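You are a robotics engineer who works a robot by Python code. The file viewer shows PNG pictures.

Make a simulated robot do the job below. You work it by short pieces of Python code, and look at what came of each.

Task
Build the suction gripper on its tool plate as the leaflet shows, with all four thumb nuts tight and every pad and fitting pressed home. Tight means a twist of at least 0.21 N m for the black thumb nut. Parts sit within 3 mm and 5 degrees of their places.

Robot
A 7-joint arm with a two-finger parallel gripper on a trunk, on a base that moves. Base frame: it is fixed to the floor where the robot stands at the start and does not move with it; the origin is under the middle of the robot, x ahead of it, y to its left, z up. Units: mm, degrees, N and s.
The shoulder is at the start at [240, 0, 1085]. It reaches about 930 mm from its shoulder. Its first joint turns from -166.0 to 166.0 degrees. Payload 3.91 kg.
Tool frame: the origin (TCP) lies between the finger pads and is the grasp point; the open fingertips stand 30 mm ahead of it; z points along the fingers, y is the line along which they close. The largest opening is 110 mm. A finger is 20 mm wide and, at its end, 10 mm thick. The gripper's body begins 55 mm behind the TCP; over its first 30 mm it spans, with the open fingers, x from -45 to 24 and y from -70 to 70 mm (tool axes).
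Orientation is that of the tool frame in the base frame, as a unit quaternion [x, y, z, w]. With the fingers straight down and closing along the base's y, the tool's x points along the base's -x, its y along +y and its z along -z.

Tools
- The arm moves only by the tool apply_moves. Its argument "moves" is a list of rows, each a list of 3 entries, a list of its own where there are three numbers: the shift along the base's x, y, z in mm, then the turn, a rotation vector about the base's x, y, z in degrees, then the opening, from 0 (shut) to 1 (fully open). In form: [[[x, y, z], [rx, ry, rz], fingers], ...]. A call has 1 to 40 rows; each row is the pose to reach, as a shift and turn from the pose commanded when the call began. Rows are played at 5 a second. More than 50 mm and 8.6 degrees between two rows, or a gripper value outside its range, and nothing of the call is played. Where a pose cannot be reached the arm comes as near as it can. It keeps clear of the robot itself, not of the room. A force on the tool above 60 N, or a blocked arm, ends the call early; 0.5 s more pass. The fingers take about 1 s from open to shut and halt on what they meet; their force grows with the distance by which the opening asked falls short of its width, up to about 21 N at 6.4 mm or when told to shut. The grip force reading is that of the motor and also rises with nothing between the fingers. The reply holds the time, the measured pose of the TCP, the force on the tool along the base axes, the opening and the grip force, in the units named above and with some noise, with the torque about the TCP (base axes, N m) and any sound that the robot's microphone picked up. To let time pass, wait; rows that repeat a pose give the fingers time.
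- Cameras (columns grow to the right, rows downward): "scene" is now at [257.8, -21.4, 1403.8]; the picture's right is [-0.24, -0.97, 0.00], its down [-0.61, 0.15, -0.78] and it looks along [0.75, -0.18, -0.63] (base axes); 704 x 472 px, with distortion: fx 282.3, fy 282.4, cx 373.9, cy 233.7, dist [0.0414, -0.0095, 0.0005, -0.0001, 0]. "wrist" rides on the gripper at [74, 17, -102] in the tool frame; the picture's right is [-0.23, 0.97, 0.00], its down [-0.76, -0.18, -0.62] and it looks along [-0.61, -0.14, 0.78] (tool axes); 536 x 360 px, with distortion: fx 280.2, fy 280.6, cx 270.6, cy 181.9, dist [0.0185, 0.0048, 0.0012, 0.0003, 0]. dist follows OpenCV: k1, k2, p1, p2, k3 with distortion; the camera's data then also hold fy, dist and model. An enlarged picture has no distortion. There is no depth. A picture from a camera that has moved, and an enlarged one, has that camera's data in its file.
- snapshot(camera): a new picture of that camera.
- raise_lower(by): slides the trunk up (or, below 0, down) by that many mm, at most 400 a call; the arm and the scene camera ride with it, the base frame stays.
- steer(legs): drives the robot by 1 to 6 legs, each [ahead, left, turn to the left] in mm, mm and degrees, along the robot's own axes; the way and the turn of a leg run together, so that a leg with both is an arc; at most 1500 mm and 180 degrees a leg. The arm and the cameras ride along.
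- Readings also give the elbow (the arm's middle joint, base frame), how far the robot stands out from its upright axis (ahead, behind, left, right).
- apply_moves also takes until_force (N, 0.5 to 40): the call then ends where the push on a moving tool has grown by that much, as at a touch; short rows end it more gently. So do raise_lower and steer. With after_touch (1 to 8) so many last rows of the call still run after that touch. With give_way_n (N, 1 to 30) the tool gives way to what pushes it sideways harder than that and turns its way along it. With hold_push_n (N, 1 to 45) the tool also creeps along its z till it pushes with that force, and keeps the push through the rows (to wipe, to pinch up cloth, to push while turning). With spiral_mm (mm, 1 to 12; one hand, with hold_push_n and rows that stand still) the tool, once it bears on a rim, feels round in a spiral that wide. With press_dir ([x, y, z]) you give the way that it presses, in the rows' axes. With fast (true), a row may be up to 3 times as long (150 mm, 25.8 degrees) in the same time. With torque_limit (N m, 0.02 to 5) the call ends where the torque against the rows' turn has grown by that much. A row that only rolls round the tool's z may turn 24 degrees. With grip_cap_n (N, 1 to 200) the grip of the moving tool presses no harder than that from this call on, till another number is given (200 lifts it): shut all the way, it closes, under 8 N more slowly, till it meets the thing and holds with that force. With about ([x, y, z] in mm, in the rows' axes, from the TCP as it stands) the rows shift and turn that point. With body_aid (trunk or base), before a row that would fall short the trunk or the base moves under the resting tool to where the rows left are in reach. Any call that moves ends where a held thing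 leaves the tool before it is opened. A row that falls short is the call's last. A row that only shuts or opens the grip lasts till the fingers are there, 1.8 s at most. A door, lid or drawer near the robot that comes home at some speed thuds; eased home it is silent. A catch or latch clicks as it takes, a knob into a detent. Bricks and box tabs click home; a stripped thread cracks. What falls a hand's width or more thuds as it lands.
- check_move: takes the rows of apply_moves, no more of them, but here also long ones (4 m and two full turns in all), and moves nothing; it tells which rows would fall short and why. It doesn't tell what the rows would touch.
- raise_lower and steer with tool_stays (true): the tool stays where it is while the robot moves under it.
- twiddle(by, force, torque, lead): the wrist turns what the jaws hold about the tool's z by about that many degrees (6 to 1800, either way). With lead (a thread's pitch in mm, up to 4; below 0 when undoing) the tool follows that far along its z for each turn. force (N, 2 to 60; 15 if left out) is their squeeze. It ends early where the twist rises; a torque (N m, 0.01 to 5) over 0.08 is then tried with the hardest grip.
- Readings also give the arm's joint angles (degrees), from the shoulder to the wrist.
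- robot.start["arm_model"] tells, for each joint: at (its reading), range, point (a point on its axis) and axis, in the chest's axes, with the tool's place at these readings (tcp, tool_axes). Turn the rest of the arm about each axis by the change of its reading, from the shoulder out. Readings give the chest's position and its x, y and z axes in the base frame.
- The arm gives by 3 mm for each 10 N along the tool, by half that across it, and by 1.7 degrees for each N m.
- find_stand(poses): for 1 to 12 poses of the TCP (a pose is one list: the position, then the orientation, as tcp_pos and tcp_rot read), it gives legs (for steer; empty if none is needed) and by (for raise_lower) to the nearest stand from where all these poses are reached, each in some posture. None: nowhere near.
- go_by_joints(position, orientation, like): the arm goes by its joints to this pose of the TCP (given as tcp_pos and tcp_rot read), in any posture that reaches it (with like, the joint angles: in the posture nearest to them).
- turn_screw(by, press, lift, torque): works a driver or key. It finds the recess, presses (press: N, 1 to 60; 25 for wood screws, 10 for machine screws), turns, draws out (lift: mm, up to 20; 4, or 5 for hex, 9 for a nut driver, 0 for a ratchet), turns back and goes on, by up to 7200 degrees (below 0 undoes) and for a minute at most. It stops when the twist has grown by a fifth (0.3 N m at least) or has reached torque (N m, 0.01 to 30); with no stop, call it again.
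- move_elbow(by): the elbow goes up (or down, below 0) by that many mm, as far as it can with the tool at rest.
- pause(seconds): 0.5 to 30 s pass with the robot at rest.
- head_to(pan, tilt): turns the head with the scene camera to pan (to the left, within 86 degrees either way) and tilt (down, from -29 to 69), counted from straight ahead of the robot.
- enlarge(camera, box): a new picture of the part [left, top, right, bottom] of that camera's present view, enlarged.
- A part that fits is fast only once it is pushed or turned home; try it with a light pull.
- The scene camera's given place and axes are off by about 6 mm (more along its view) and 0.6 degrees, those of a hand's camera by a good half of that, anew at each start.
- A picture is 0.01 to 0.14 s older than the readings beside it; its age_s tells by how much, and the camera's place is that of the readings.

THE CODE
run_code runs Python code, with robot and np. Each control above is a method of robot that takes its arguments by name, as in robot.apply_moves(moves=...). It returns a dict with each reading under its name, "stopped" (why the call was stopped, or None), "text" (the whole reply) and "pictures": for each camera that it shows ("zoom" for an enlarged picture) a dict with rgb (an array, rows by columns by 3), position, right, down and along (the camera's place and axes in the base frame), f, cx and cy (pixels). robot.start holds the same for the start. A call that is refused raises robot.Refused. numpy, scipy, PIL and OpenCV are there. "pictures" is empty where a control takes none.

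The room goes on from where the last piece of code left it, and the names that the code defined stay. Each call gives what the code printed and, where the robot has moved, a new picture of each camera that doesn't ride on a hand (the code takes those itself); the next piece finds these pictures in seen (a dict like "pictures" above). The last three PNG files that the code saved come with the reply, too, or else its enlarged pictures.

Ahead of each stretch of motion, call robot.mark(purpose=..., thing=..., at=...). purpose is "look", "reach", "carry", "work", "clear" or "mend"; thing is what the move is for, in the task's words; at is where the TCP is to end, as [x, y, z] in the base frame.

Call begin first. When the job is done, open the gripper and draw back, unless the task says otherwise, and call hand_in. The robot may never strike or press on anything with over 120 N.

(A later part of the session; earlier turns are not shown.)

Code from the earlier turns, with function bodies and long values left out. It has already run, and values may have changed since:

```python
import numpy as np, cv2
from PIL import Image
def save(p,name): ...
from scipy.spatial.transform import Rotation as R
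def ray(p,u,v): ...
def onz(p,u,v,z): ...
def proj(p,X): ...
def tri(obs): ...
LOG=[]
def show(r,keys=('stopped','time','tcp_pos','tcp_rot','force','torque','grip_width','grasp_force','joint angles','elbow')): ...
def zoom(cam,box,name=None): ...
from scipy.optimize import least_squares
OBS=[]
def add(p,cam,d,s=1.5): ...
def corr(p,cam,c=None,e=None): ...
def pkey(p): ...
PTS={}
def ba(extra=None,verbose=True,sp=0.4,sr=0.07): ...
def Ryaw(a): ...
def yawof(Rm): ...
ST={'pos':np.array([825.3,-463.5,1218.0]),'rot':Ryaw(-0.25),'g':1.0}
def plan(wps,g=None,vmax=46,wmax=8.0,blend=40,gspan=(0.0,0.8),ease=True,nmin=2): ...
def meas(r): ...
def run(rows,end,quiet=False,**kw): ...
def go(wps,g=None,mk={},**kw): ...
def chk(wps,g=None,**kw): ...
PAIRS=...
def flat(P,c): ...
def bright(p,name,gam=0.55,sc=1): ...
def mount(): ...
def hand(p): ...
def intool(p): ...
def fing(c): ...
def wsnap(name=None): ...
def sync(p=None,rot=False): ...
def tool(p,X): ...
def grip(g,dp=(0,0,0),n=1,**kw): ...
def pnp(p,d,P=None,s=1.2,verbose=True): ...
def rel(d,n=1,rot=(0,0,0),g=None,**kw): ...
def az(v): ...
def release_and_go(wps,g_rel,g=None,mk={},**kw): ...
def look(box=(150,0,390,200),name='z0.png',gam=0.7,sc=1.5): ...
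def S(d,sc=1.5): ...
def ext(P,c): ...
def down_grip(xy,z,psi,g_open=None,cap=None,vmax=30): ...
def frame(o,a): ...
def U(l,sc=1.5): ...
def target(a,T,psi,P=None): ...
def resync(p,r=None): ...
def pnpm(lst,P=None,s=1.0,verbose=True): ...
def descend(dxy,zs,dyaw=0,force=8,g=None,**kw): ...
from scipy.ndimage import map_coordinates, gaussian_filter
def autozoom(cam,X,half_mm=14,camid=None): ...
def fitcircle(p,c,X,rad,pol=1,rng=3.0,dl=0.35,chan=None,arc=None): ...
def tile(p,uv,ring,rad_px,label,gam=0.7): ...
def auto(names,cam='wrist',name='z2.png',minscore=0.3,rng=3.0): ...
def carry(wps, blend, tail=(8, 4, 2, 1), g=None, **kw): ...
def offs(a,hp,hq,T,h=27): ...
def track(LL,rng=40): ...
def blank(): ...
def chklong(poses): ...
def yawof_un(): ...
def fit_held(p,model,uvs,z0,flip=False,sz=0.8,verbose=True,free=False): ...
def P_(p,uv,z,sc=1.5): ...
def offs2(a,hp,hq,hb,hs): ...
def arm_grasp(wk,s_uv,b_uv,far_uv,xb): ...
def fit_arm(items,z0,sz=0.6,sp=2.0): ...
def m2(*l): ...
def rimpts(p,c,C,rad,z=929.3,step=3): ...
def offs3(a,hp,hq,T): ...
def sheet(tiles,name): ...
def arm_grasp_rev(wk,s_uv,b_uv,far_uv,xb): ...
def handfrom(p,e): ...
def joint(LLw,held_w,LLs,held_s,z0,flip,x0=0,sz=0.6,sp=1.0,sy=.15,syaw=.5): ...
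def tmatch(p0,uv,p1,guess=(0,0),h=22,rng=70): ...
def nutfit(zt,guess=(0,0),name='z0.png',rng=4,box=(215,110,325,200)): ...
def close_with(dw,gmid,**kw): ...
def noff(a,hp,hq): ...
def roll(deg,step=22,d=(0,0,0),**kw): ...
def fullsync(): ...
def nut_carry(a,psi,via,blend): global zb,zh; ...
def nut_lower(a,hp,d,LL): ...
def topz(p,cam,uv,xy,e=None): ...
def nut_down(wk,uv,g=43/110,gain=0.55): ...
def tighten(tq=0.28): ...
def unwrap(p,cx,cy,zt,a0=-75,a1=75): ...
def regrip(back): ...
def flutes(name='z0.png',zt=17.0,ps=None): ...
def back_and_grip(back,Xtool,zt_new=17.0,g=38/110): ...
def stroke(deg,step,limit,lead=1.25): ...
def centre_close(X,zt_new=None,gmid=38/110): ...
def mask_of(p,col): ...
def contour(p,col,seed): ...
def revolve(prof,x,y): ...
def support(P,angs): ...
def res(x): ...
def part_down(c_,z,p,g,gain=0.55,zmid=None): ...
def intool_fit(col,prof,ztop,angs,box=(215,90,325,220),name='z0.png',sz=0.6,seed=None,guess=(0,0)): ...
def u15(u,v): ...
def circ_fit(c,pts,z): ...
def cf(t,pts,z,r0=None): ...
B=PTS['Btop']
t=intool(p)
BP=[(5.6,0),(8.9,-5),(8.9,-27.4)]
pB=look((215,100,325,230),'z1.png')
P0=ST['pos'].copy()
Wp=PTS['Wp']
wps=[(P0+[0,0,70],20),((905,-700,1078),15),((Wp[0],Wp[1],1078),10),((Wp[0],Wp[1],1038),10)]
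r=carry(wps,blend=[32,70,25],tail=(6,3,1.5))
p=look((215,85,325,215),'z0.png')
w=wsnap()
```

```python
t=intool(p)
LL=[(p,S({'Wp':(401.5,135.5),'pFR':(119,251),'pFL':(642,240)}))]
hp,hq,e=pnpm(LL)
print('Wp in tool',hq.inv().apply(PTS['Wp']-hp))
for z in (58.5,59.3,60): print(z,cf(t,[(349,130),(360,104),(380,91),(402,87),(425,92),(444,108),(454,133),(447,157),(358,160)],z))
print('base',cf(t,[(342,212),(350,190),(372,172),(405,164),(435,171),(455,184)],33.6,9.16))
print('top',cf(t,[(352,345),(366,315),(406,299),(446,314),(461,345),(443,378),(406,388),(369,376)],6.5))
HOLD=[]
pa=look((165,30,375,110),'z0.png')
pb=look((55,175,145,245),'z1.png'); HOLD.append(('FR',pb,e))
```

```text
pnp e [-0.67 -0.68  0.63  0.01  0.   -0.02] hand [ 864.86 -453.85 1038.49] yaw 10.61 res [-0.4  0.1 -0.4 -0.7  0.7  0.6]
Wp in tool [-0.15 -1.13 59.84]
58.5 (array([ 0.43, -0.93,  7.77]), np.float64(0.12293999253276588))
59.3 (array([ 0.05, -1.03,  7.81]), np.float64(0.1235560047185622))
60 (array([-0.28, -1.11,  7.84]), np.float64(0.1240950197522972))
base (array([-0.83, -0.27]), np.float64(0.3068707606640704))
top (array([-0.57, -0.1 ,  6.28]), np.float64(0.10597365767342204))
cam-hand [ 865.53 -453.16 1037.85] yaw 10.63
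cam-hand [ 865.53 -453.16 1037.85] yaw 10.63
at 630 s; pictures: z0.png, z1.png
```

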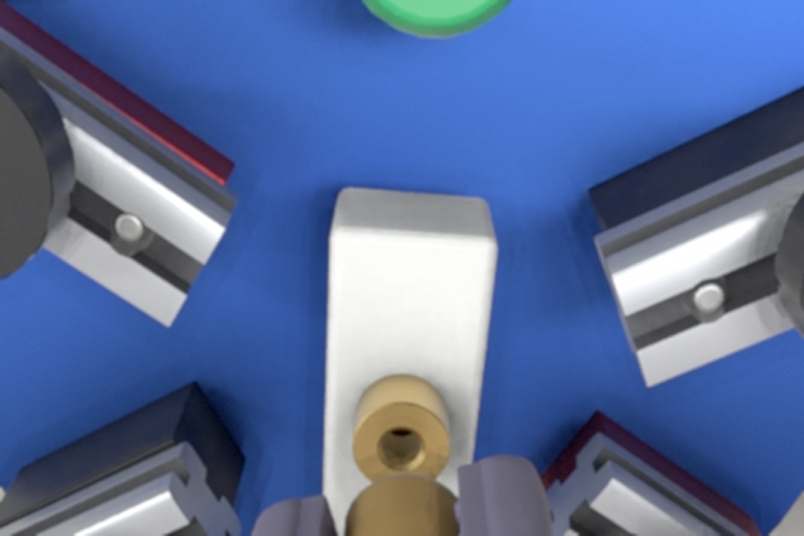

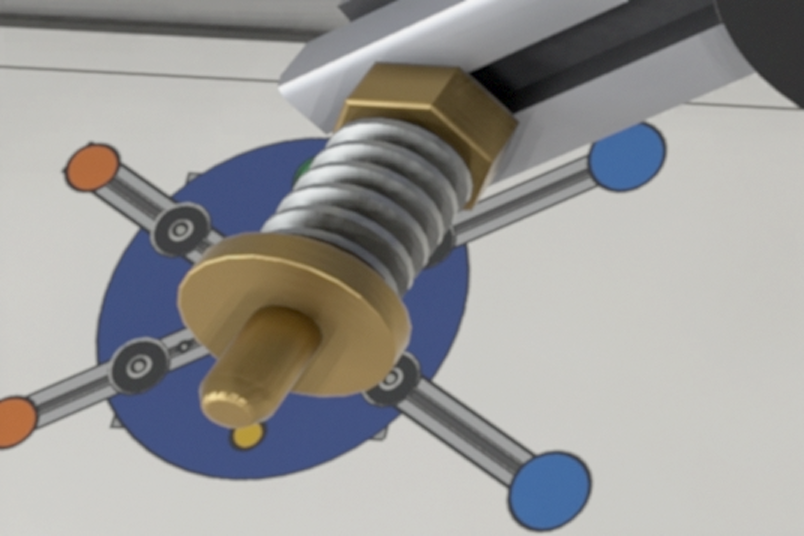

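```python
LL.append((pa,S({'pNR':(129,227),'pNL':(708.5,297)})))
hp,hq,e=pnpm(LL); HOLD[-1]=('FR',pb,e)
cH=corr(pb,'w',None,e)
for z in (1003.8,1004.8,1005.8): print('flange',z,cf(cH,[(181,300),(195,268),(230,254),(280,257),(340,285),(385,330),(395,365),(370,390),(330,396),(200,338)],z))
for z in (1013.5,1014.5,1015.5): print('tip',z,onz(cH,*u15(227,410),z))
print('Wp in tool',hq.inv().apply(PTS['Wp']-hp))
robot.mark(purpose='work',thing='brown silencer',at=[865.2,-454.8,1012])
r=descend((-0.2,-0.75),[1034,1030,1027,1024.5,1022.5,1020.5,1018.5,1016.5,1014.5,1012.5,1010.5,1008.5,1006.5,1005],force=10)
p=look((215,85,325,215),'z0.png')
z=zoom('scene',[350,255,425,310]); bright(z,'z1.png',0.7,1.5)
```

```text
pnp e [-0.46 -0.71  0.4   0.01  0.   -0.02] hand [ 865.07 -453.88 1038.25] yaw 10.62 res [-0.3 -0.3 -0.6 -0.9  1.   0.4 -0.   0.5  0.   0.3]
flange 1003.8 (array([ 922.08, -584.2 ,    8.98]), np.float64(0.3951821034582217))
flange 1004.8 (array([ 921.09, -583.21,    8.91]), np.float64(0.3922691811900769))
flange 1005.8 (array([ 920.09, -582.23,    8.85]), np.float64(0.38935625891030057))
tip 1013.5 [ 922.23 -584.61 1013.5 ]
tip 1014.5 [ 921.16 -583.54 1014.5 ]
tip 1015.5 [ 920.08 -582.48 1015.5 ]
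Wp in tool [ 0.05 -1.07 59.6 ]
stopped: stopped in row 14: the force on the tool changed by as much as was asked; the commanded pose now lies on the row's line, as far along as the tool got | time: 633.1 | tcp_pos: [865.3, -454.5, 1013.9] | tcp_rot: [-0.094, 0.996, 0.002, 0.003] | force: [1.3, 2.8, 0.6] | torque: [0.08, 0.04, -0.03] | grip_width: 16.8 | grasp_force: 21.0 | joint angles: [-45.5, 101.2, 70.7, 127.1, 69.6, 98.3, 84.1] | elbow: [802.8, -106.8, 1153.1]
   >> ["joints allow a turn about the tool's z of: [90.0, -260.0]", 'heard: snap', "stopped in row 14: the force on the tool changed by as much as was asked; the commanded pose now lies on the row's line, as far along as the tool got"]
   cmd [ 864.98 -455.51 1005.  ] yaw 10.00 err [0.32 1.01 8.9 ] [ 0.26 -0.32  0.78]
cam-hand [ 865.45 -455.48 1011.98] yaw 10.71
at 633 s; pictures: scene, z0.png, z1.png
```

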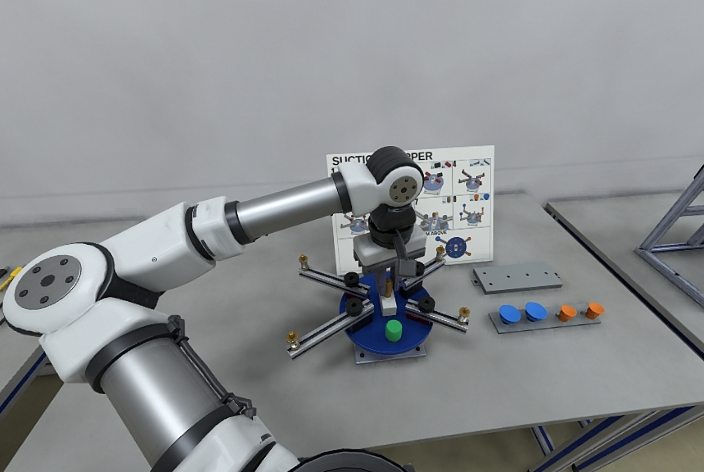

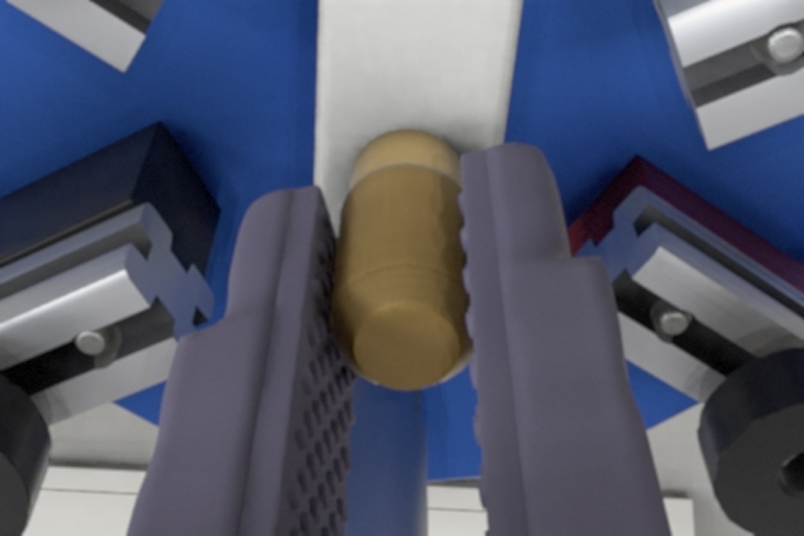

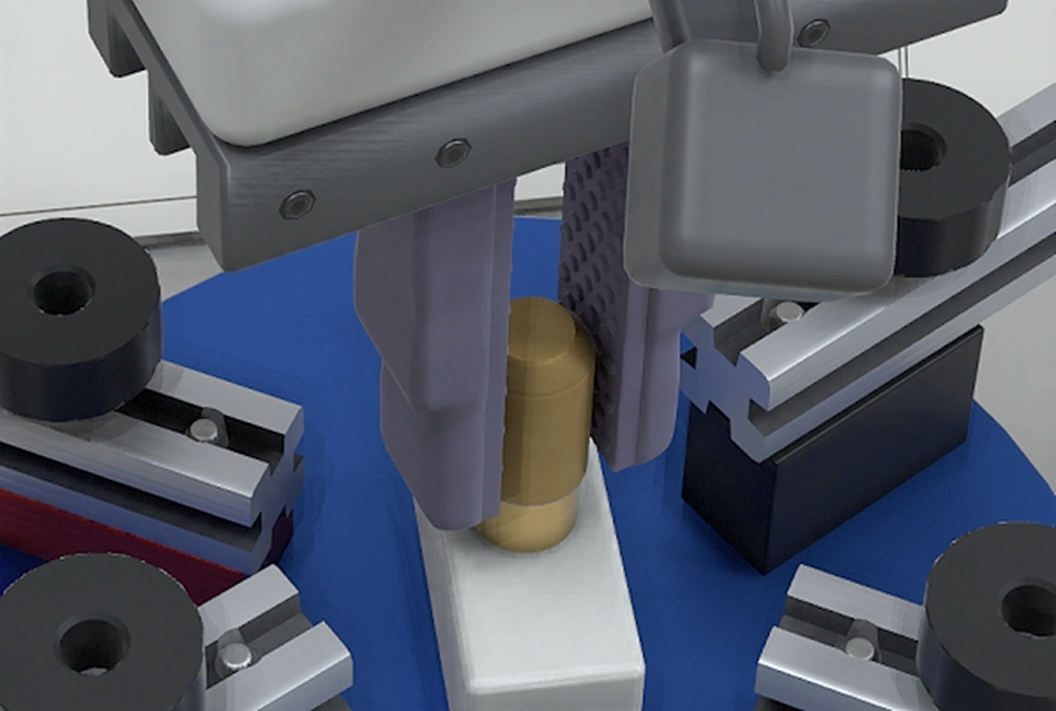

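```python
zb=zoom('scene',[490,292,552,334]); bright(zb,'z0.png',0.8,1.5)
zo=zoom('scene',[548,290,610,332]); bright(zo,'z1.png',0.8,1.5)
HS={}
HP={'FR':np.array([921.1,-583.4,1014.5]),'NR':np.array([782,-567,1001.]),'NL':np.array([791,-285,1014.5]),'FL':np.array([975,-306,1001.])}
tiles=[]
for n,X in HP.items():
    q=autozoom('scene',X-[0,0,15],half_mm=20); HS[n]=q
    a=cv2.resize(q['rgb'],(528,352),interpolation=cv2.INTER_AREA); tiles.append(a); print(n,q['rgb'].shape)
Image.fromarray(np.vstack([np.hstack(tiles[:2]),np.hstack(tiles[2:])])).save('z2.png')
```

```text
FR (474, 704, 3)
NR (474, 704, 3)
NL (474, 704, 3)
FL (474, 704, 3)
at 633 s; pictures: z0.png, z1.png, z2.png
```

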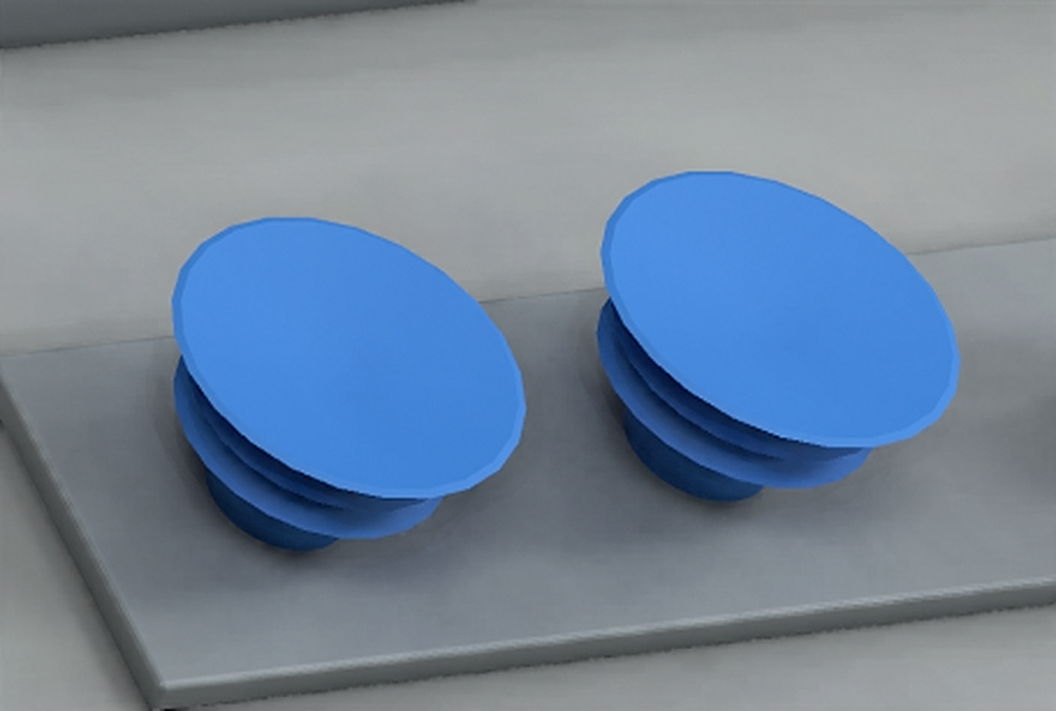

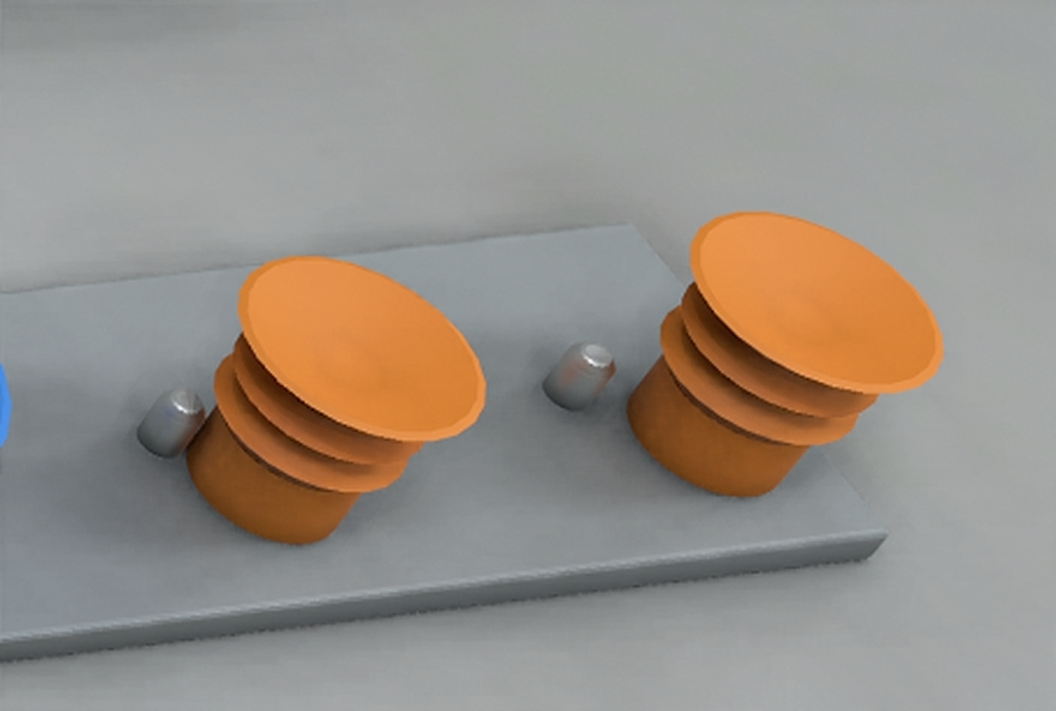

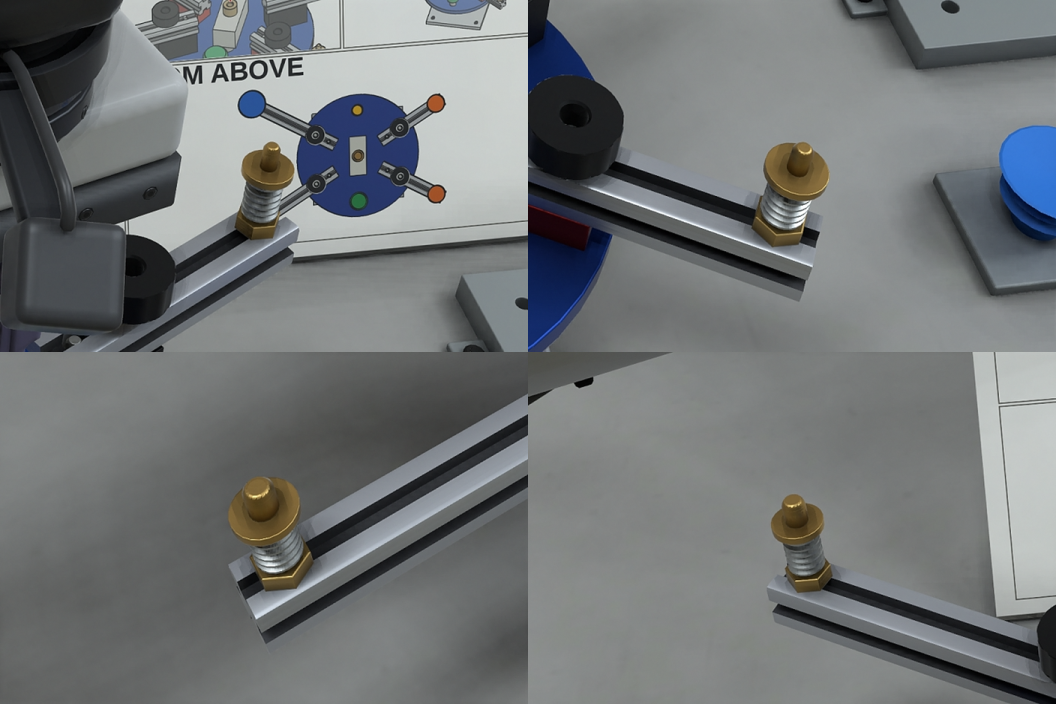

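```python
cb=corr(zb,'s'); co=corr(zo,'s')
RIM={'B1':(cb,[(173,300),(195,250),(245,221),(295,217),(360,229),(440,270),(495,325),(525,400),(505,460),(465,490),(400,497),(310,475),(235,425),(185,355)],[(207,480),(222,511),(255,538),(295,549),(330,545)]),
'B2':(cb,[(602,255),(615,210),(660,177),(710,171),(780,185),(860,220),(925,278),(959,355),(945,408),(910,437),(850,447),(770,432),(680,390),(620,315)],[(624,420),(640,460),(680,490),(725,501),(755,495)]),
'O1':(co,[(238,305),(250,272),(290,257),(340,262),(410,290),(465,340),(486,390),(470,425),(425,441),(370,435),(300,402),(250,350)],[(187,455),(198,490),(235,524),(290,544),(325,540)]),
'O2':(co,[(691,258),(705,225),(745,211),(800,219),(865,247),(920,295),(943,345),(925,383),(885,393),(825,386),(755,350),(705,300)],[(627,410),(640,445),(680,478),(735,496),(768,491)])}
for n,(c_,rim,base) in RIM.items():
    for z in (880,882,884,886): print(n,'rim',z,*cf(c_,rim,z))
    for z in (854,856): print(n,'base',z,*cf(c_,base,z))
print('strip corner top',[onz(co,*u15(886,534),z) for z in (854,856)],'bottom',onz(co,*u15(868,560),849.8))
print('strip corner top',[onz(cb,*u15(160,692),z) for z in (854,856)])
print('peg',[onz(co,*u15(184,403),z) for z in (862,864,866)],[onz(co,*u15(595,355),z) for z in (862,864,866)])
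print('peg base',cf(co,[(137,430),(142,446),(155,455),(170,458),(180,454)],855),cf(co,[(543,382),(548,398),(560,406),(577,410),(588,405)],855))
for n,q in HS.items(): Image.fromarray(q['rgb']).save(f'h_{n}.png')
tiles=[]
for n,X in HP.items():
    q=HS[n]; uv=proj(corr(q,'s'),X-[0,0,10])[0]; l=int(uv[0]-66); t_=int(uv[1]-66)
    tiles.append(cv2.resize(q['rgb'][t_:t_+132,l:l+132],None,fx=3,fy=3,interpolation=cv2.INTER_CUBIC)); HS[n+'o']=None if False else None; print(n,l,t_)
HS={k:v for k,v in HS.items() if v is not None}
Image.fromarray(np.vstack([np.hstack(tiles[:2]),np.hstack(tiles[2:])])).save('z2.png')
```

```text
B1 rim 880 [ 823.21 -717.81   20.96] 0.24564208438309265
B1 rim 882 [ 822.11 -716.38   20.88] 0.2446935121053535
B1 rim 884 [ 821.01 -714.96   20.8 ] 0.2437449398179794
B1 rim 886 [ 819.91 -713.54   20.71] 0.242796367514039
B1 base 854 [ 821.11 -715.08    8.88] 0.14382311715217533
B1 base 856 [ 820.07 -713.74    8.85] 0.1432942775164765
B2 rim 880 [ 816.42 -775.61   21.06] 0.7586987136810244
B2 rim 882 [ 815.35 -773.97   20.98] 0.75576892007496
B2 rim 884 [ 814.28 -772.32   20.9 ] 0.7528391264961698
B2 rim 886 [ 813.21 -770.68   20.82] 0.7499093329069666
B2 base 854 [ 814.45 -772.63    8.89] 0.08520359136616662
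B2 base 856 [ 813.44 -771.08    8.86] 0.08489029656867686
O1 rim 880 [ 800.52 -841.7    14.1 ] 0.23384926242476212
O1 rim 882 [ 799.5  -839.8    14.05] 0.23294622924328223
O1 rim 884 [ 798.49 -837.9    13.99] 0.2320431960662237
O1 rim 886 [ 797.48 -836.     13.94] 0.23114016288081807
O1 base 854 [ 798.66 -838.55    9.09] 0.04775337600923635
O1 base 856 [ 797.7  -836.75    9.06] 0.047577786172155356
O2 rim 880 [ 792.62 -904.01   14.11] 0.2849411070390211
O2 rim 882 [ 791.64 -901.87   14.06] 0.2838407774649667
O2 rim 884 [ 790.66 -899.73   14.  ] 0.28274044786701147
O2 rim 886 [ 789.68 -897.59   13.95] 0.28164011830553193
O2 base 854 [ 790.79 -899.71    8.77] 0.08412040862482151
O2 base 856 [ 789.87 -897.69    8.74] 0.08381109671745968
strip corner top [array([ 773.19, -911.27,  854.  ]), array([ 772.33, -909.2 ,  856.  ])] bottom [ 772.35 -910.13  849.8 ]
strip corner top [array([ 798.86, -683.77,  854.  ]), array([ 797.9 , -682.54,  856.  ])]
peg [array([ 807.78, -830.13,  862.  ]), array([ 806.78, -828.34,  864.  ]), array([ 805.78, -826.54,  866.  ])] [array([ 801.29, -888.12,  862.  ]), array([ 800.31, -886.11,  864.  ]), array([ 799.33, -884.1 ,  866.  ])]
peg base (array([ 807.08, -828.98,    2.67]), np.float64(0.04096208433379411)) (array([ 800.6 , -886.58,    2.68]), np.float64(0.0867277632763015))
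FR 292 158
NR 293 157
NL 287 162
FL 288 161
at 633 s; pictures: h_NL.png, h_FL.png, z2.png
```

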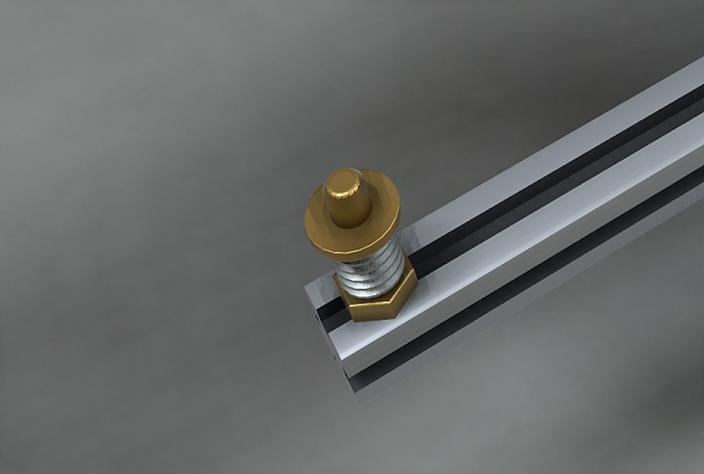

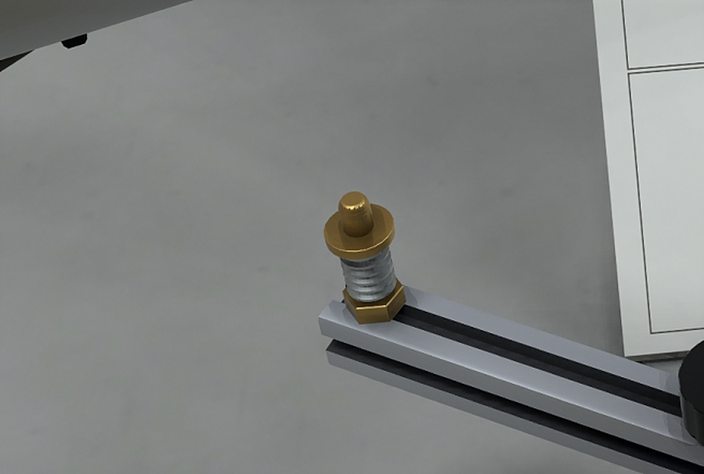

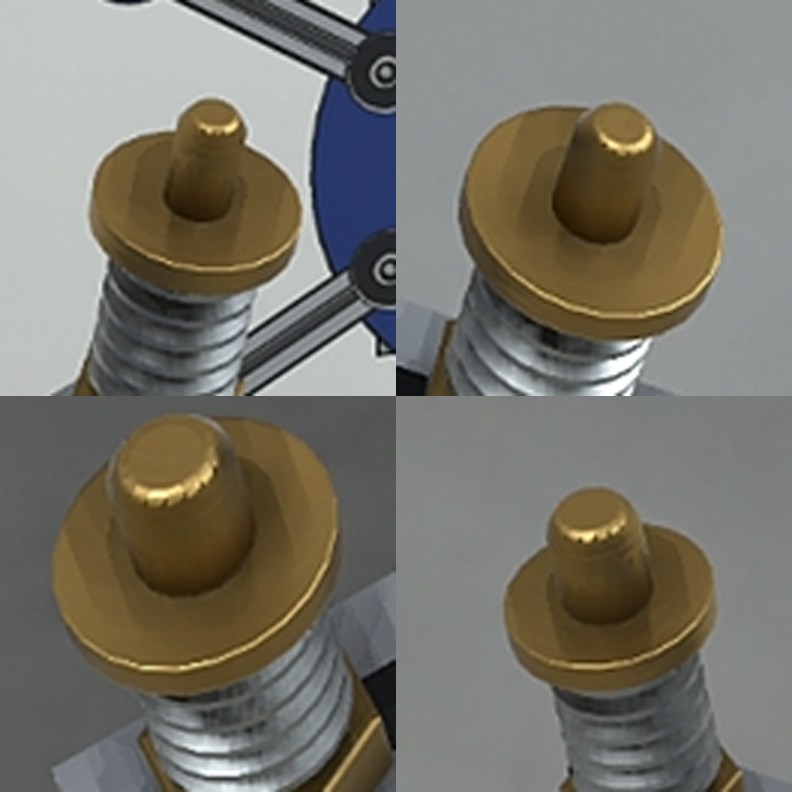

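```python
def cf2(c_,pts,z):
    P=np.array([onz(c_,*q,z) for q in pts])[:,:2]
    s=least_squares(lambda x:np.linalg.norm(P-x[:2],axis=1)-x[2],[*P.mean(0),9]); return s.x,np.abs(s.fun).max()
PK={'FR':((292,158),(0,0),[(91,195),(110,155),(150,133),(260,153),(295,190),(300,215),(280,252),(230,269),(170,264),(115,240)],(213,116),1004.8),
'NR':((293,157),(396,0),[(466,175),(490,128),(550,107),(670,145),(710,195),(722,245),(700,295),(640,316),(560,305),(495,258)],(620,125),991.2),
'NL':((287,162),(0,396),[(53,570),(75,510),(250,419),(310,445),(338,500),(325,570),(275,630),(200,662),(120,660),(68,625)],(165,455),1004.8),
'FL':((288,161),(396,396),[(505,605),(520,570),(655,524),(700,548),(716,590),(695,635),(640,661),(570,662),(520,640)],(593,511),991.2)}
HE={}
for n,(lt,o,pts,tip,z) in PK.items():
    f=lambda q:((q[0]-o[0]+.5)/3-.5+lt[0],(q[1]-o[1]+.5)/3-.5+lt[1])
    c_=corr(HS[n],'s'); a,er=cf2(c_,[f(q) for q in pts],z); tp=topz(HS[n],'s',f(tip),a[:2])
    st=PTS['st'+n]; d=a[:2]-st[:2]; HE[n]=np.r_[a[:2],z]
    print(n,a,round(er,2),'tip',tp,'from stud',np.linalg.norm(d).round(2),np.degrees(np.arctan2(d[1],d[0])).round(2))
# reference: the pins as the head camera sees them now
zr=zoom('scene',[345,268,435,328]); bright(zr,'z0.png',0.7,1.5)
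for n in ['pFL','pFR','pNL','pNR']: print(n,(proj(corr(zr,'s'),PTS[n])[0]+.5)*1.5-.5)
```

```text
FR [ 921.01 -582.94    8.96] 0.37 tip [ 920.99 -582.98 1014.63] from stud 65.08 -66.36
NR [ 781.21 -566.32    8.96] 0.21 tip [ 781.28 -566.23 1001.25] from stud 64.75 -127.37
NL [ 794.93 -284.96    8.86] 0.23 tip [ 794.88 -284.77 1014.9 ] from stud 108.94 111.87
FL [ 974.87 -307.38    8.96] 0.51 tip [ 974.86 -307.28 1001.18] from stud 108.96 53.22
pFL [202.65 241.78]
pFR [735.8 136.4]
pNL [232.6  446.76]
pNR [798.39 441.29]
at 633 s; pictures: z0.png
```

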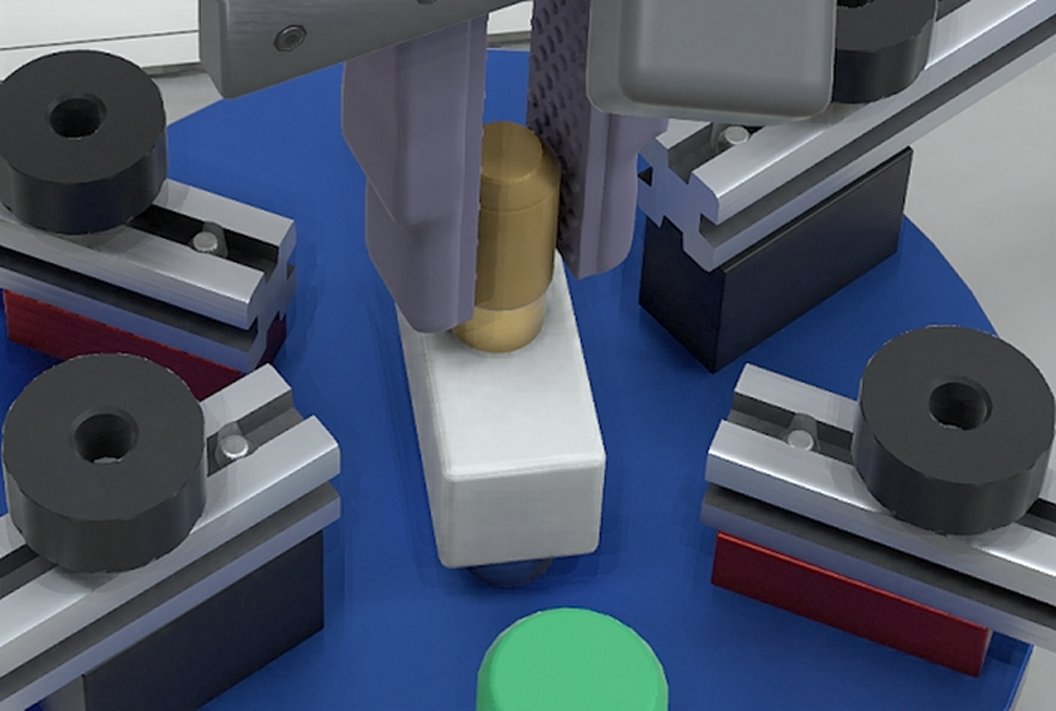

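```python
za=zoom('scene',[282,296,378,360]); bright(za,'z0.png',0.8,1.5)
ca=corr(za,'s')
a=cv2.resize(za['rgb'],None,fx=1.5,fy=1.5,interpolation=cv2.INTER_CUBIC).copy()
st=PTS['stNL']; 
def rect_arm(p,c_,st,az,z,s0=-40,s1=128,h=16,res=0.16):
    d=np.array([np.cos(np.radians(az)),np.sin(np.radians(az))]); nrm=np.array([-d[1],d[0]])
    s,tt=np.meshgrid(np.arange(s0,s1,res),np.arange(h,-h,-res))
    P=np.stack([st[0]+s*d[0]+tt*nrm[0],st[1]+s*d[1]+tt*nrm[1],0*s+z],-1)-c_['position']
    k=P@np.array([c_['right'],c_['down'],c_['along']]).T
    return cv2.remap(p['rgb'],(k[...,0]/k[...,2]*c_['f']+c_['cx']).astype(np.float32),(k[...,1]/k[...,2]*c_['f']+c_['cy']).astype(np.float32),cv2.INTER_CUBIC)
ims=[rect_arm(za,ca,PTS['stNL'],113.42,977)]
zf=zoom('scene',[292,246,376,302]); ims.append(rect_arm(zf,corr(zf,'s'),PTS['stFL'],53.42,963.4))
zn=zoom('scene',[396,284,480,340]); ims.append(rect_arm(zn,corr(zn,'s'),PTS['stNR'],-126.58,963.4))
for im in ims:
    for y in (100-47,100,100+47):
        im[y,::6]=(255,0,0)
Image.fromarray(np.vstack(ims)).save('z1.png')
print(len(PAIRS),len(OBS),len(LOG))
```

```text
89 272 125
at 633 s; pictures: z0.png, z1.png
```

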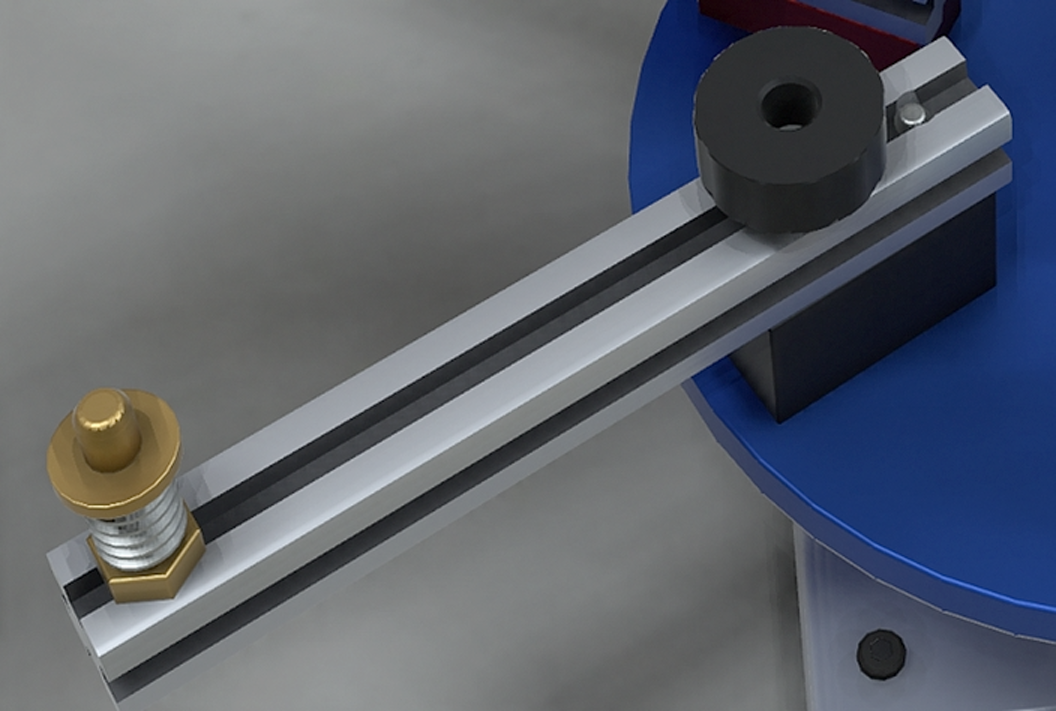

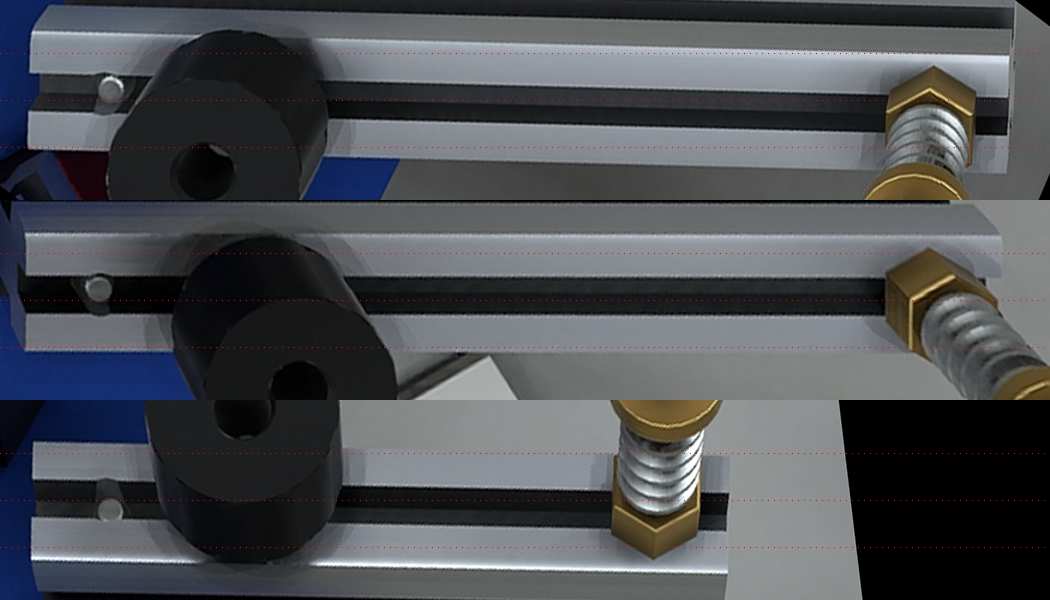

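```python
robot.mark(purpose='clear',thing='brown silencer',at=[865.2,-454.8,1052])
r=grip(32/110)
resync(wsnap()); P0=ST['pos'].copy()
B=np.array([821.2,-714.9,884.])
robot.mark(purpose='reach',thing='blue pad',at=[B[0],B[1],898])
wps=[((P0[0],P0[1],1056),10),((834,-640,1056),32),((B[0],B[1],1000),45),((B[0],B[1],898),45)]
r=carry(wps,blend=[18,40,40],tail=(6,3,1.5),g=56/110,gspan=(0.2,0.6))
p=look((200,85,340,235),'z0.png')
```

```text
stopped: None | time: 633.8 | tcp_pos: [863.5, -454.3, 1011.9] | tcp_rot: [-0.093, 0.996, -0.001, 0.002] | force: [-0.3, -0.8, 0.2] | torque: [0.01, 0.02, -0.01] | grip_width: 32.0 | grasp_force: 0.1 | joint angles: [-45.6, 101.0, 70.6, 127.2, 69.5, 98.1, 84.1] | elbow: [801.4, -102.8, 1154.2]
   >> ['mean force: [0.26, 1.05, -0.01]', "joints allow a turn about the tool's z of: [90.0, -260.0]"]
   cmd [ 864.98 -455.51 1013.9 ] yaw 10.00 err [-1.48  1.21 -2.  ] [-0.09 -0.24  0.67]
stopped: None | time: 636.9 | tcp_pos: [823.1, -716.2, 896.0] | tcp_rot: [-0.384, 0.923, 0.002, 0.0] | force: [-0.4, -0.2, 0.8] | torque: [0.0, -0.01, 0.0] | grip_width: 55.5 | grasp_force: 0.1 | joint angles: [-0.6, 103.9, 96.1, 107.1, 78.2, 80.3, 29.9] | elbow: [882.0, -367.0, 1155.5]
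   >> ["joints allow a turn about the tool's z of: [140.0, -210.0]"]
   cmd [ 821.2 -714.9  898. ] yaw 45.00 err [ 1.9 -1.3 -2. ] [0.21 0.09 0.18]
cam-hand [ 822.75 -716.82  896.38] yaw 45.17
at 637 s; pictures: scene, z0.png
```

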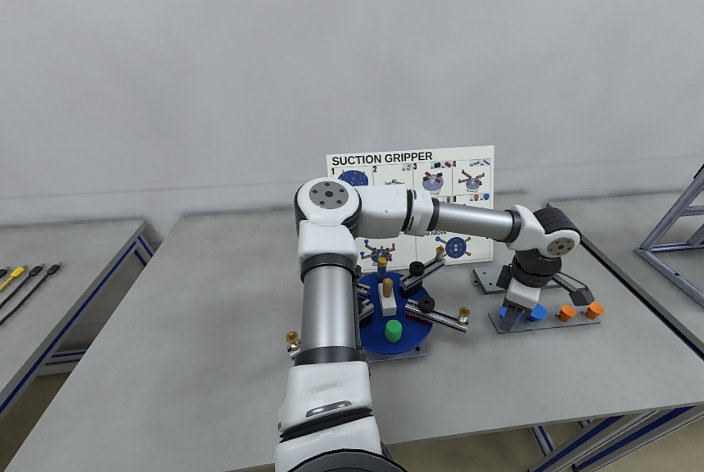

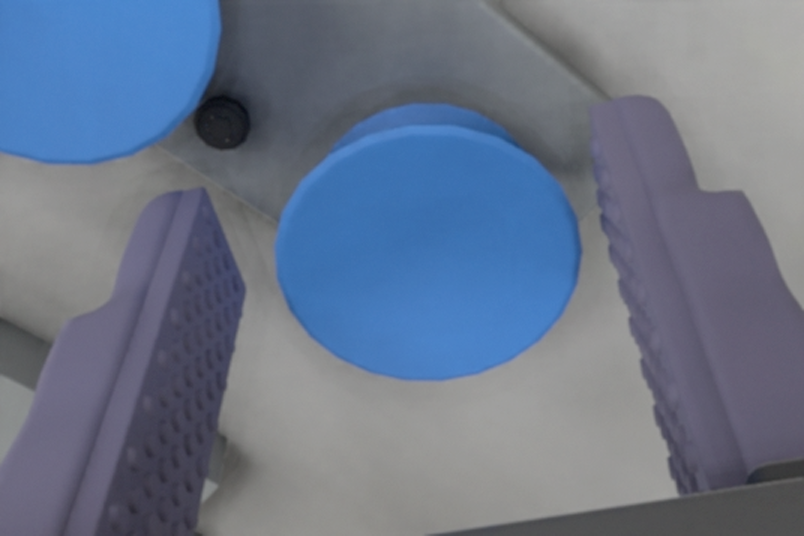

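```python
t=intool(p)
rimp=[(275,255),(285,207),(325,160),(370,134),(425,124),(480,131),(530,157),(568,200),(581,250),(572,295),(540,340),(490,369),(430,380),(370,373),(320,343),(287,300)]
bel=[(330,150),(355,124),(390,108),(430,103),(470,110),(500,127),(520,148)]
for z in (11.2,12.2,13.2): print('rim',z,*cf(t,rimp,z))
for z in (26,28,30,32): print('bel',z,*cf(t,bel,z))
for z in (866,868,870,872): print('scene bel',z,*cf(cb,[(174,392),(182,425),(215,473),(270,516),(340,538),(400,534),(432,515)],z))
zs_=zoom('scene',[485,290,545,335]); bright(zs_,'z1.png',0.8,1.5)
```

```text
rim 11.2 [ 1.05  3.3  20.56] 0.3014949909689868
rim 12.2 [ 0.38  3.17 20.74] 0.3041783243242726
rim 13.2 [-0.28  3.04 20.92] 0.3068616350740285
bel 26 [ 1.37  3.11 16.24] 0.07723326430060595
bel 28 [ 0.2   2.87 16.5 ] 0.07844801722619721
bel 30 [-0.97  2.64 16.75] 0.07966276874161693
bel 32 [-2.14  2.4  17.01] 0.08087752611275434
scene bel 866 [ 822.46 -717.05   16.87] 0.1412560768832769
scene bel 868 [ 821.39 -715.66   16.81] 0.14072495868905222
scene bel 870 [ 820.32 -714.28   16.75] 0.14019384049666783
scene bel 872 [ 819.26 -712.9    16.68] 0.13966272230359422
at 637 s; pictures: z1.png
```

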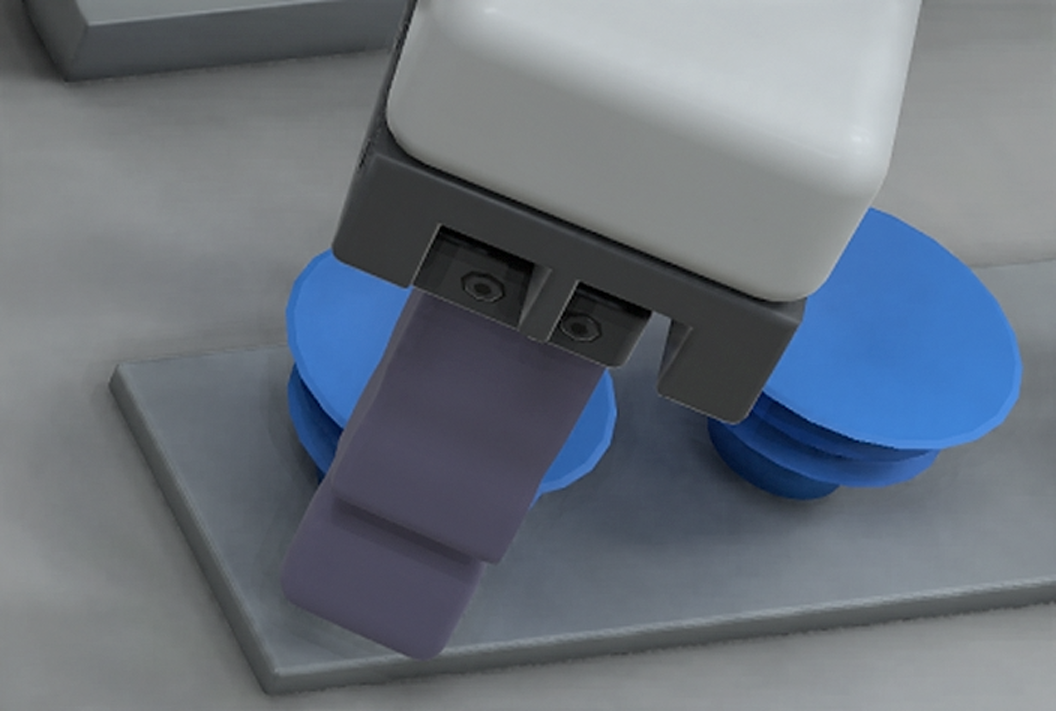

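```python
resync(p)
dw=ST['rot'].apply([0.1,2.1,0])
r=grip(47/110,dp=dw)
def rimfit(p,X,r,n=(0,0),arc=None,free_tilt=False,r_free=False,name=None,col='b',rng=3):
    """edge fit of a circle in the tool frame; returns x,y,z,(tilt)"""
    t=intool(p); img=gaussian_filter(p['rgb'].astype(float),(0.8,0.8,0))
    th=np.radians(np.arange(0,360,4) if arc is None else np.array(arc,float))
    def circ(x,rr=None):
        Rm=R.from_rotvec([x[3],x[4],0],degrees=True); rr=r if rr is None else rr
        return x[:3]+Rm.apply(np.c_[rr*np.cos(th),rr*np.sin(th),0*th])
    x=np.array([*X,*n],float)
    for it,rg in enumerate((rng,1.0,0.6)):
        ds=np.arange(-rg,rg+.01,.05); pr=np.array([proj(t,circ(x,r+d)) for d in ds])
        v=np.stack([map_coordinates(img[...,k],[pr[...,1],pr[...,0]],order=1,mode='nearest') for k in range(3)],-1)
        s=(v[...,2]-v[...,0]) if col=='b' else (v[...,0]-v[...,2])
        gr=-np.gradient(s,axis=0); k=gr.argmax(0); E=pr[k,np.arange(len(th))]; w=gr.max(0)>0.35*np.median(gr.max(0))
        def res(y):
            xx=np.r_[y[:3],y[3:5] if free_tilt else n]
            a=proj(t,circ(xx)); b=proj(t,circ(xx,r+.1))-a; tg=np.gradient(a,axis=0) if arc is None else None
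            nn=b/np.linalg.norm(b,axis=1)[:,None]
            return np.r_[(((E-a)*nn).sum(1))[w],(y[3:5]-np.array(n))/8]
        so=least_squares(res,x,loss='cauchy',f_scale=0.7); x=so.x
    if name:
        a=cv2.resize(p['rgb'],None,fx=1.5,fy=1.5,interpolation=cv2.INTER_CUBIC)
        for u_,v_ in proj(t,circ(x)): cv2.circle(a,(int(round(1.5*u_+.25)),int(round(1.5*v_+.25))),1,(255,0,0),-1)
        Image.fromarray(a).save(name)
    print('rim',x.round(2),'med res',np.median(np.abs(so.fun)).round(2)); return x
p=zoom('wrist',[200,85,340,235])
x=rimfit(p,[0,0.5,12.5],20.75,name='z0.png'); x2=rimfit(p,x[:3],20.75,free_tilt=True); print(hand(p)[0])
```

```text
stopped: None | time: 637.7 | tcp_pos: [820.4, -713.9, 896.1] | tcp_rot: [-0.386, 0.923, 0.001, 0.001] | force: [-0.2, 0.5, 0.3] | torque: [-0.02, -0.02, 0.02] | grip_width: 46.6 | grasp_force: 0.1 | joint angles: [-0.8, 104.0, 96.0, 107.7, 78.2, 80.2, 29.3] | elbow: [880.0, -361.7, 1155.2]
   >> ["joints allow a turn about the tool's z of: [140.0, -210.0]"]
   cmd [ 821.37 -715.1   896.19] yaw 45.00 err [-0.97  1.2  -0.09] [ 0.15 -0.06  0.39]
rim [ 0.27  0.4  11.62  0.    0.  ] med res 0.28
rim [ 0.26  0.39 11.63 -0.12 -0.01] med res 0.29
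[ 820.39 -715.2   897.37]
at 638 s; pictures: scene, z0.png
```

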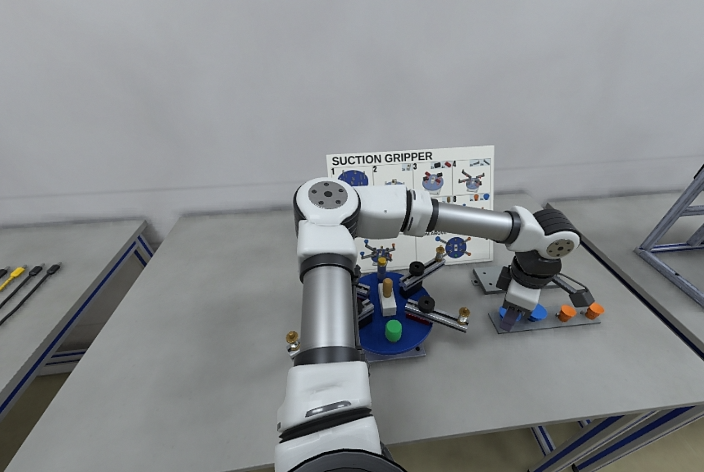

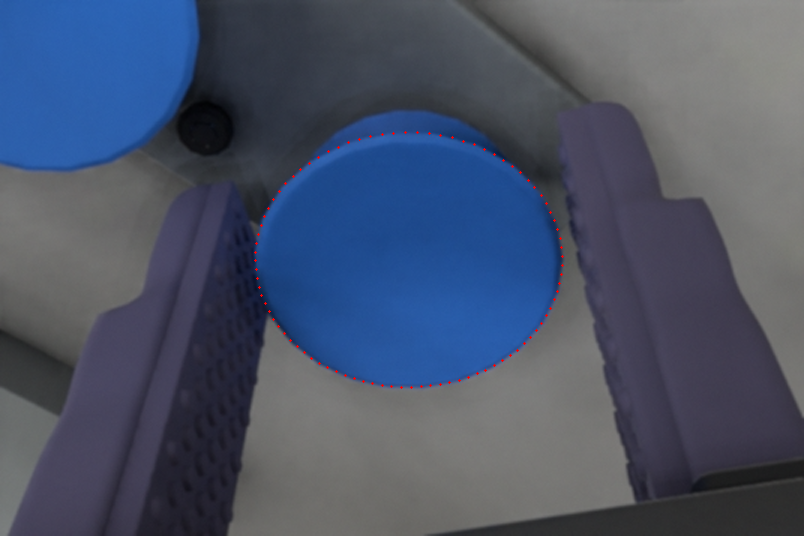

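```python
r=grip(0.0,dp=ST['rot'].apply([0,0.25,0]))
p=zoom('wrist',[200,85,340,235])
x=rimfit(p,[0,0,11.8],20.75,name='z0.png'); x2=rimfit(p,x[:3],20.75,free_tilt=True); print(hand(p)[0])
```

```text
stopped: None | time: 638.8 | tcp_pos: [820.3, -713.9, 896.4] | tcp_rot: [-0.386, 0.923, 0.001, 0.001] | force: [-0.2, 0.6, 0.6] | torque: [0.0, 0.0, 0.0] | grip_width: 39.9 | grasp_force: 21.2 | joint angles: [-0.8, 104.0, 96.0, 107.7, 78.2, 80.2, 29.3] | elbow: [880.0, -361.7, 1155.2]
   >> ["joints allow a turn about the tool's z of: [140.0, -210.0]"]
   cmd [ 821.19 -714.92  896.19] yaw 45.00 err [-0.89  1.02  0.21] [ 0.15 -0.06  0.39]
rim [ 0.28 -0.04 11.72  0.    0.  ] med res 0.32
rim [ 0.3   0.01 11.68  0.43  0.05] med res 0.27
[ 820.36 -715.19  897.56]
at 639 s; pictures: scene, z0.png
```

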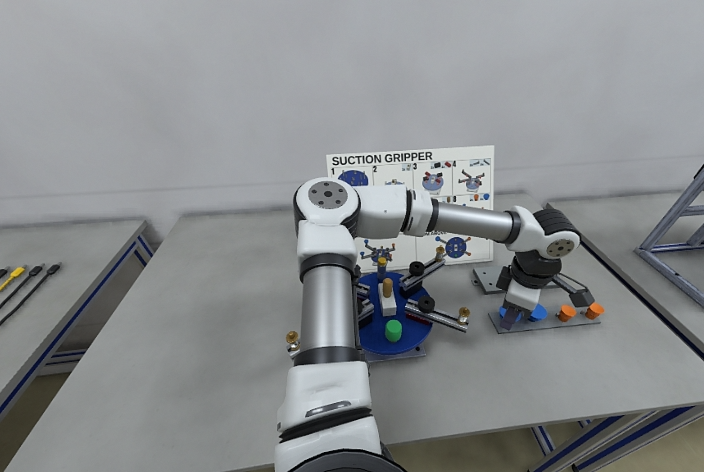

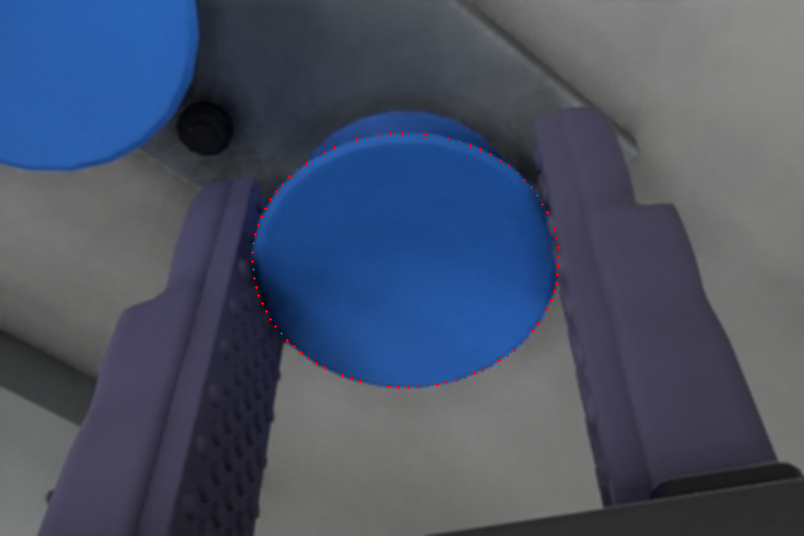

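```python
resync(p); P0=ST['pos'].copy(); H=HE['FL']; ST['psi']=45
robot.mark(purpose='carry',thing='blue pad',at=[H[0],H[1],1033])
wps=[(P0+[0,0,120],45),((850,-630,1080),37),((H[0],H[1],1080),15),((H[0],H[1],1065),15)]
chklong(wps)
r=carry(wps,blend=[70,40,4],tail=(5,3,1.5))
p=look((200,70,340,220),'z0.png')
x=rimfit(p,[0,0,11.8],20.75); x2=rimfit(p,x[:3],20.75,free_tilt=True)
zs_=autozoom('scene',H+[0,0,22],half_mm=20); bright(zs_,'z1.png',0.8,1.5)
```

```text
every row is in reach
stopped: None | time: 642.5 | tcp_pos: [974.0, -307.7, 1066.1] | tcp_rot: [-0.133, 0.991, 0.001, 0.0] | force: [0.3, -0.8, -0.4] | torque: [0.01, 0.01, 0.02] | grip_width: 39.8 | grasp_force: 20.8 | joint angles: [-59.8, 106.4, 71.7, 106.5, 68.7, 102.1, 112.8] | elbow: [732.5, -49.9, 1186.4]
   >> ["joints allow a turn about the tool's z of: [60.0, -290.0]"]
   cmd [ 974.87 -307.38 1065.  ] yaw 15.00 err [-0.87 -0.32  1.1 ] [0.11 0.01 0.29]
cam-hand [ 975.69 -307.33 1067.14] yaw 15.33
rim [ 0.13 -0.12 11.93  0.    0.  ] med res 0.42
rim [-0.36 -0.21 12.75  0.32 -0.98] med res 0.31
at 643 s; pictures: scene, z0.png, z1.png
```

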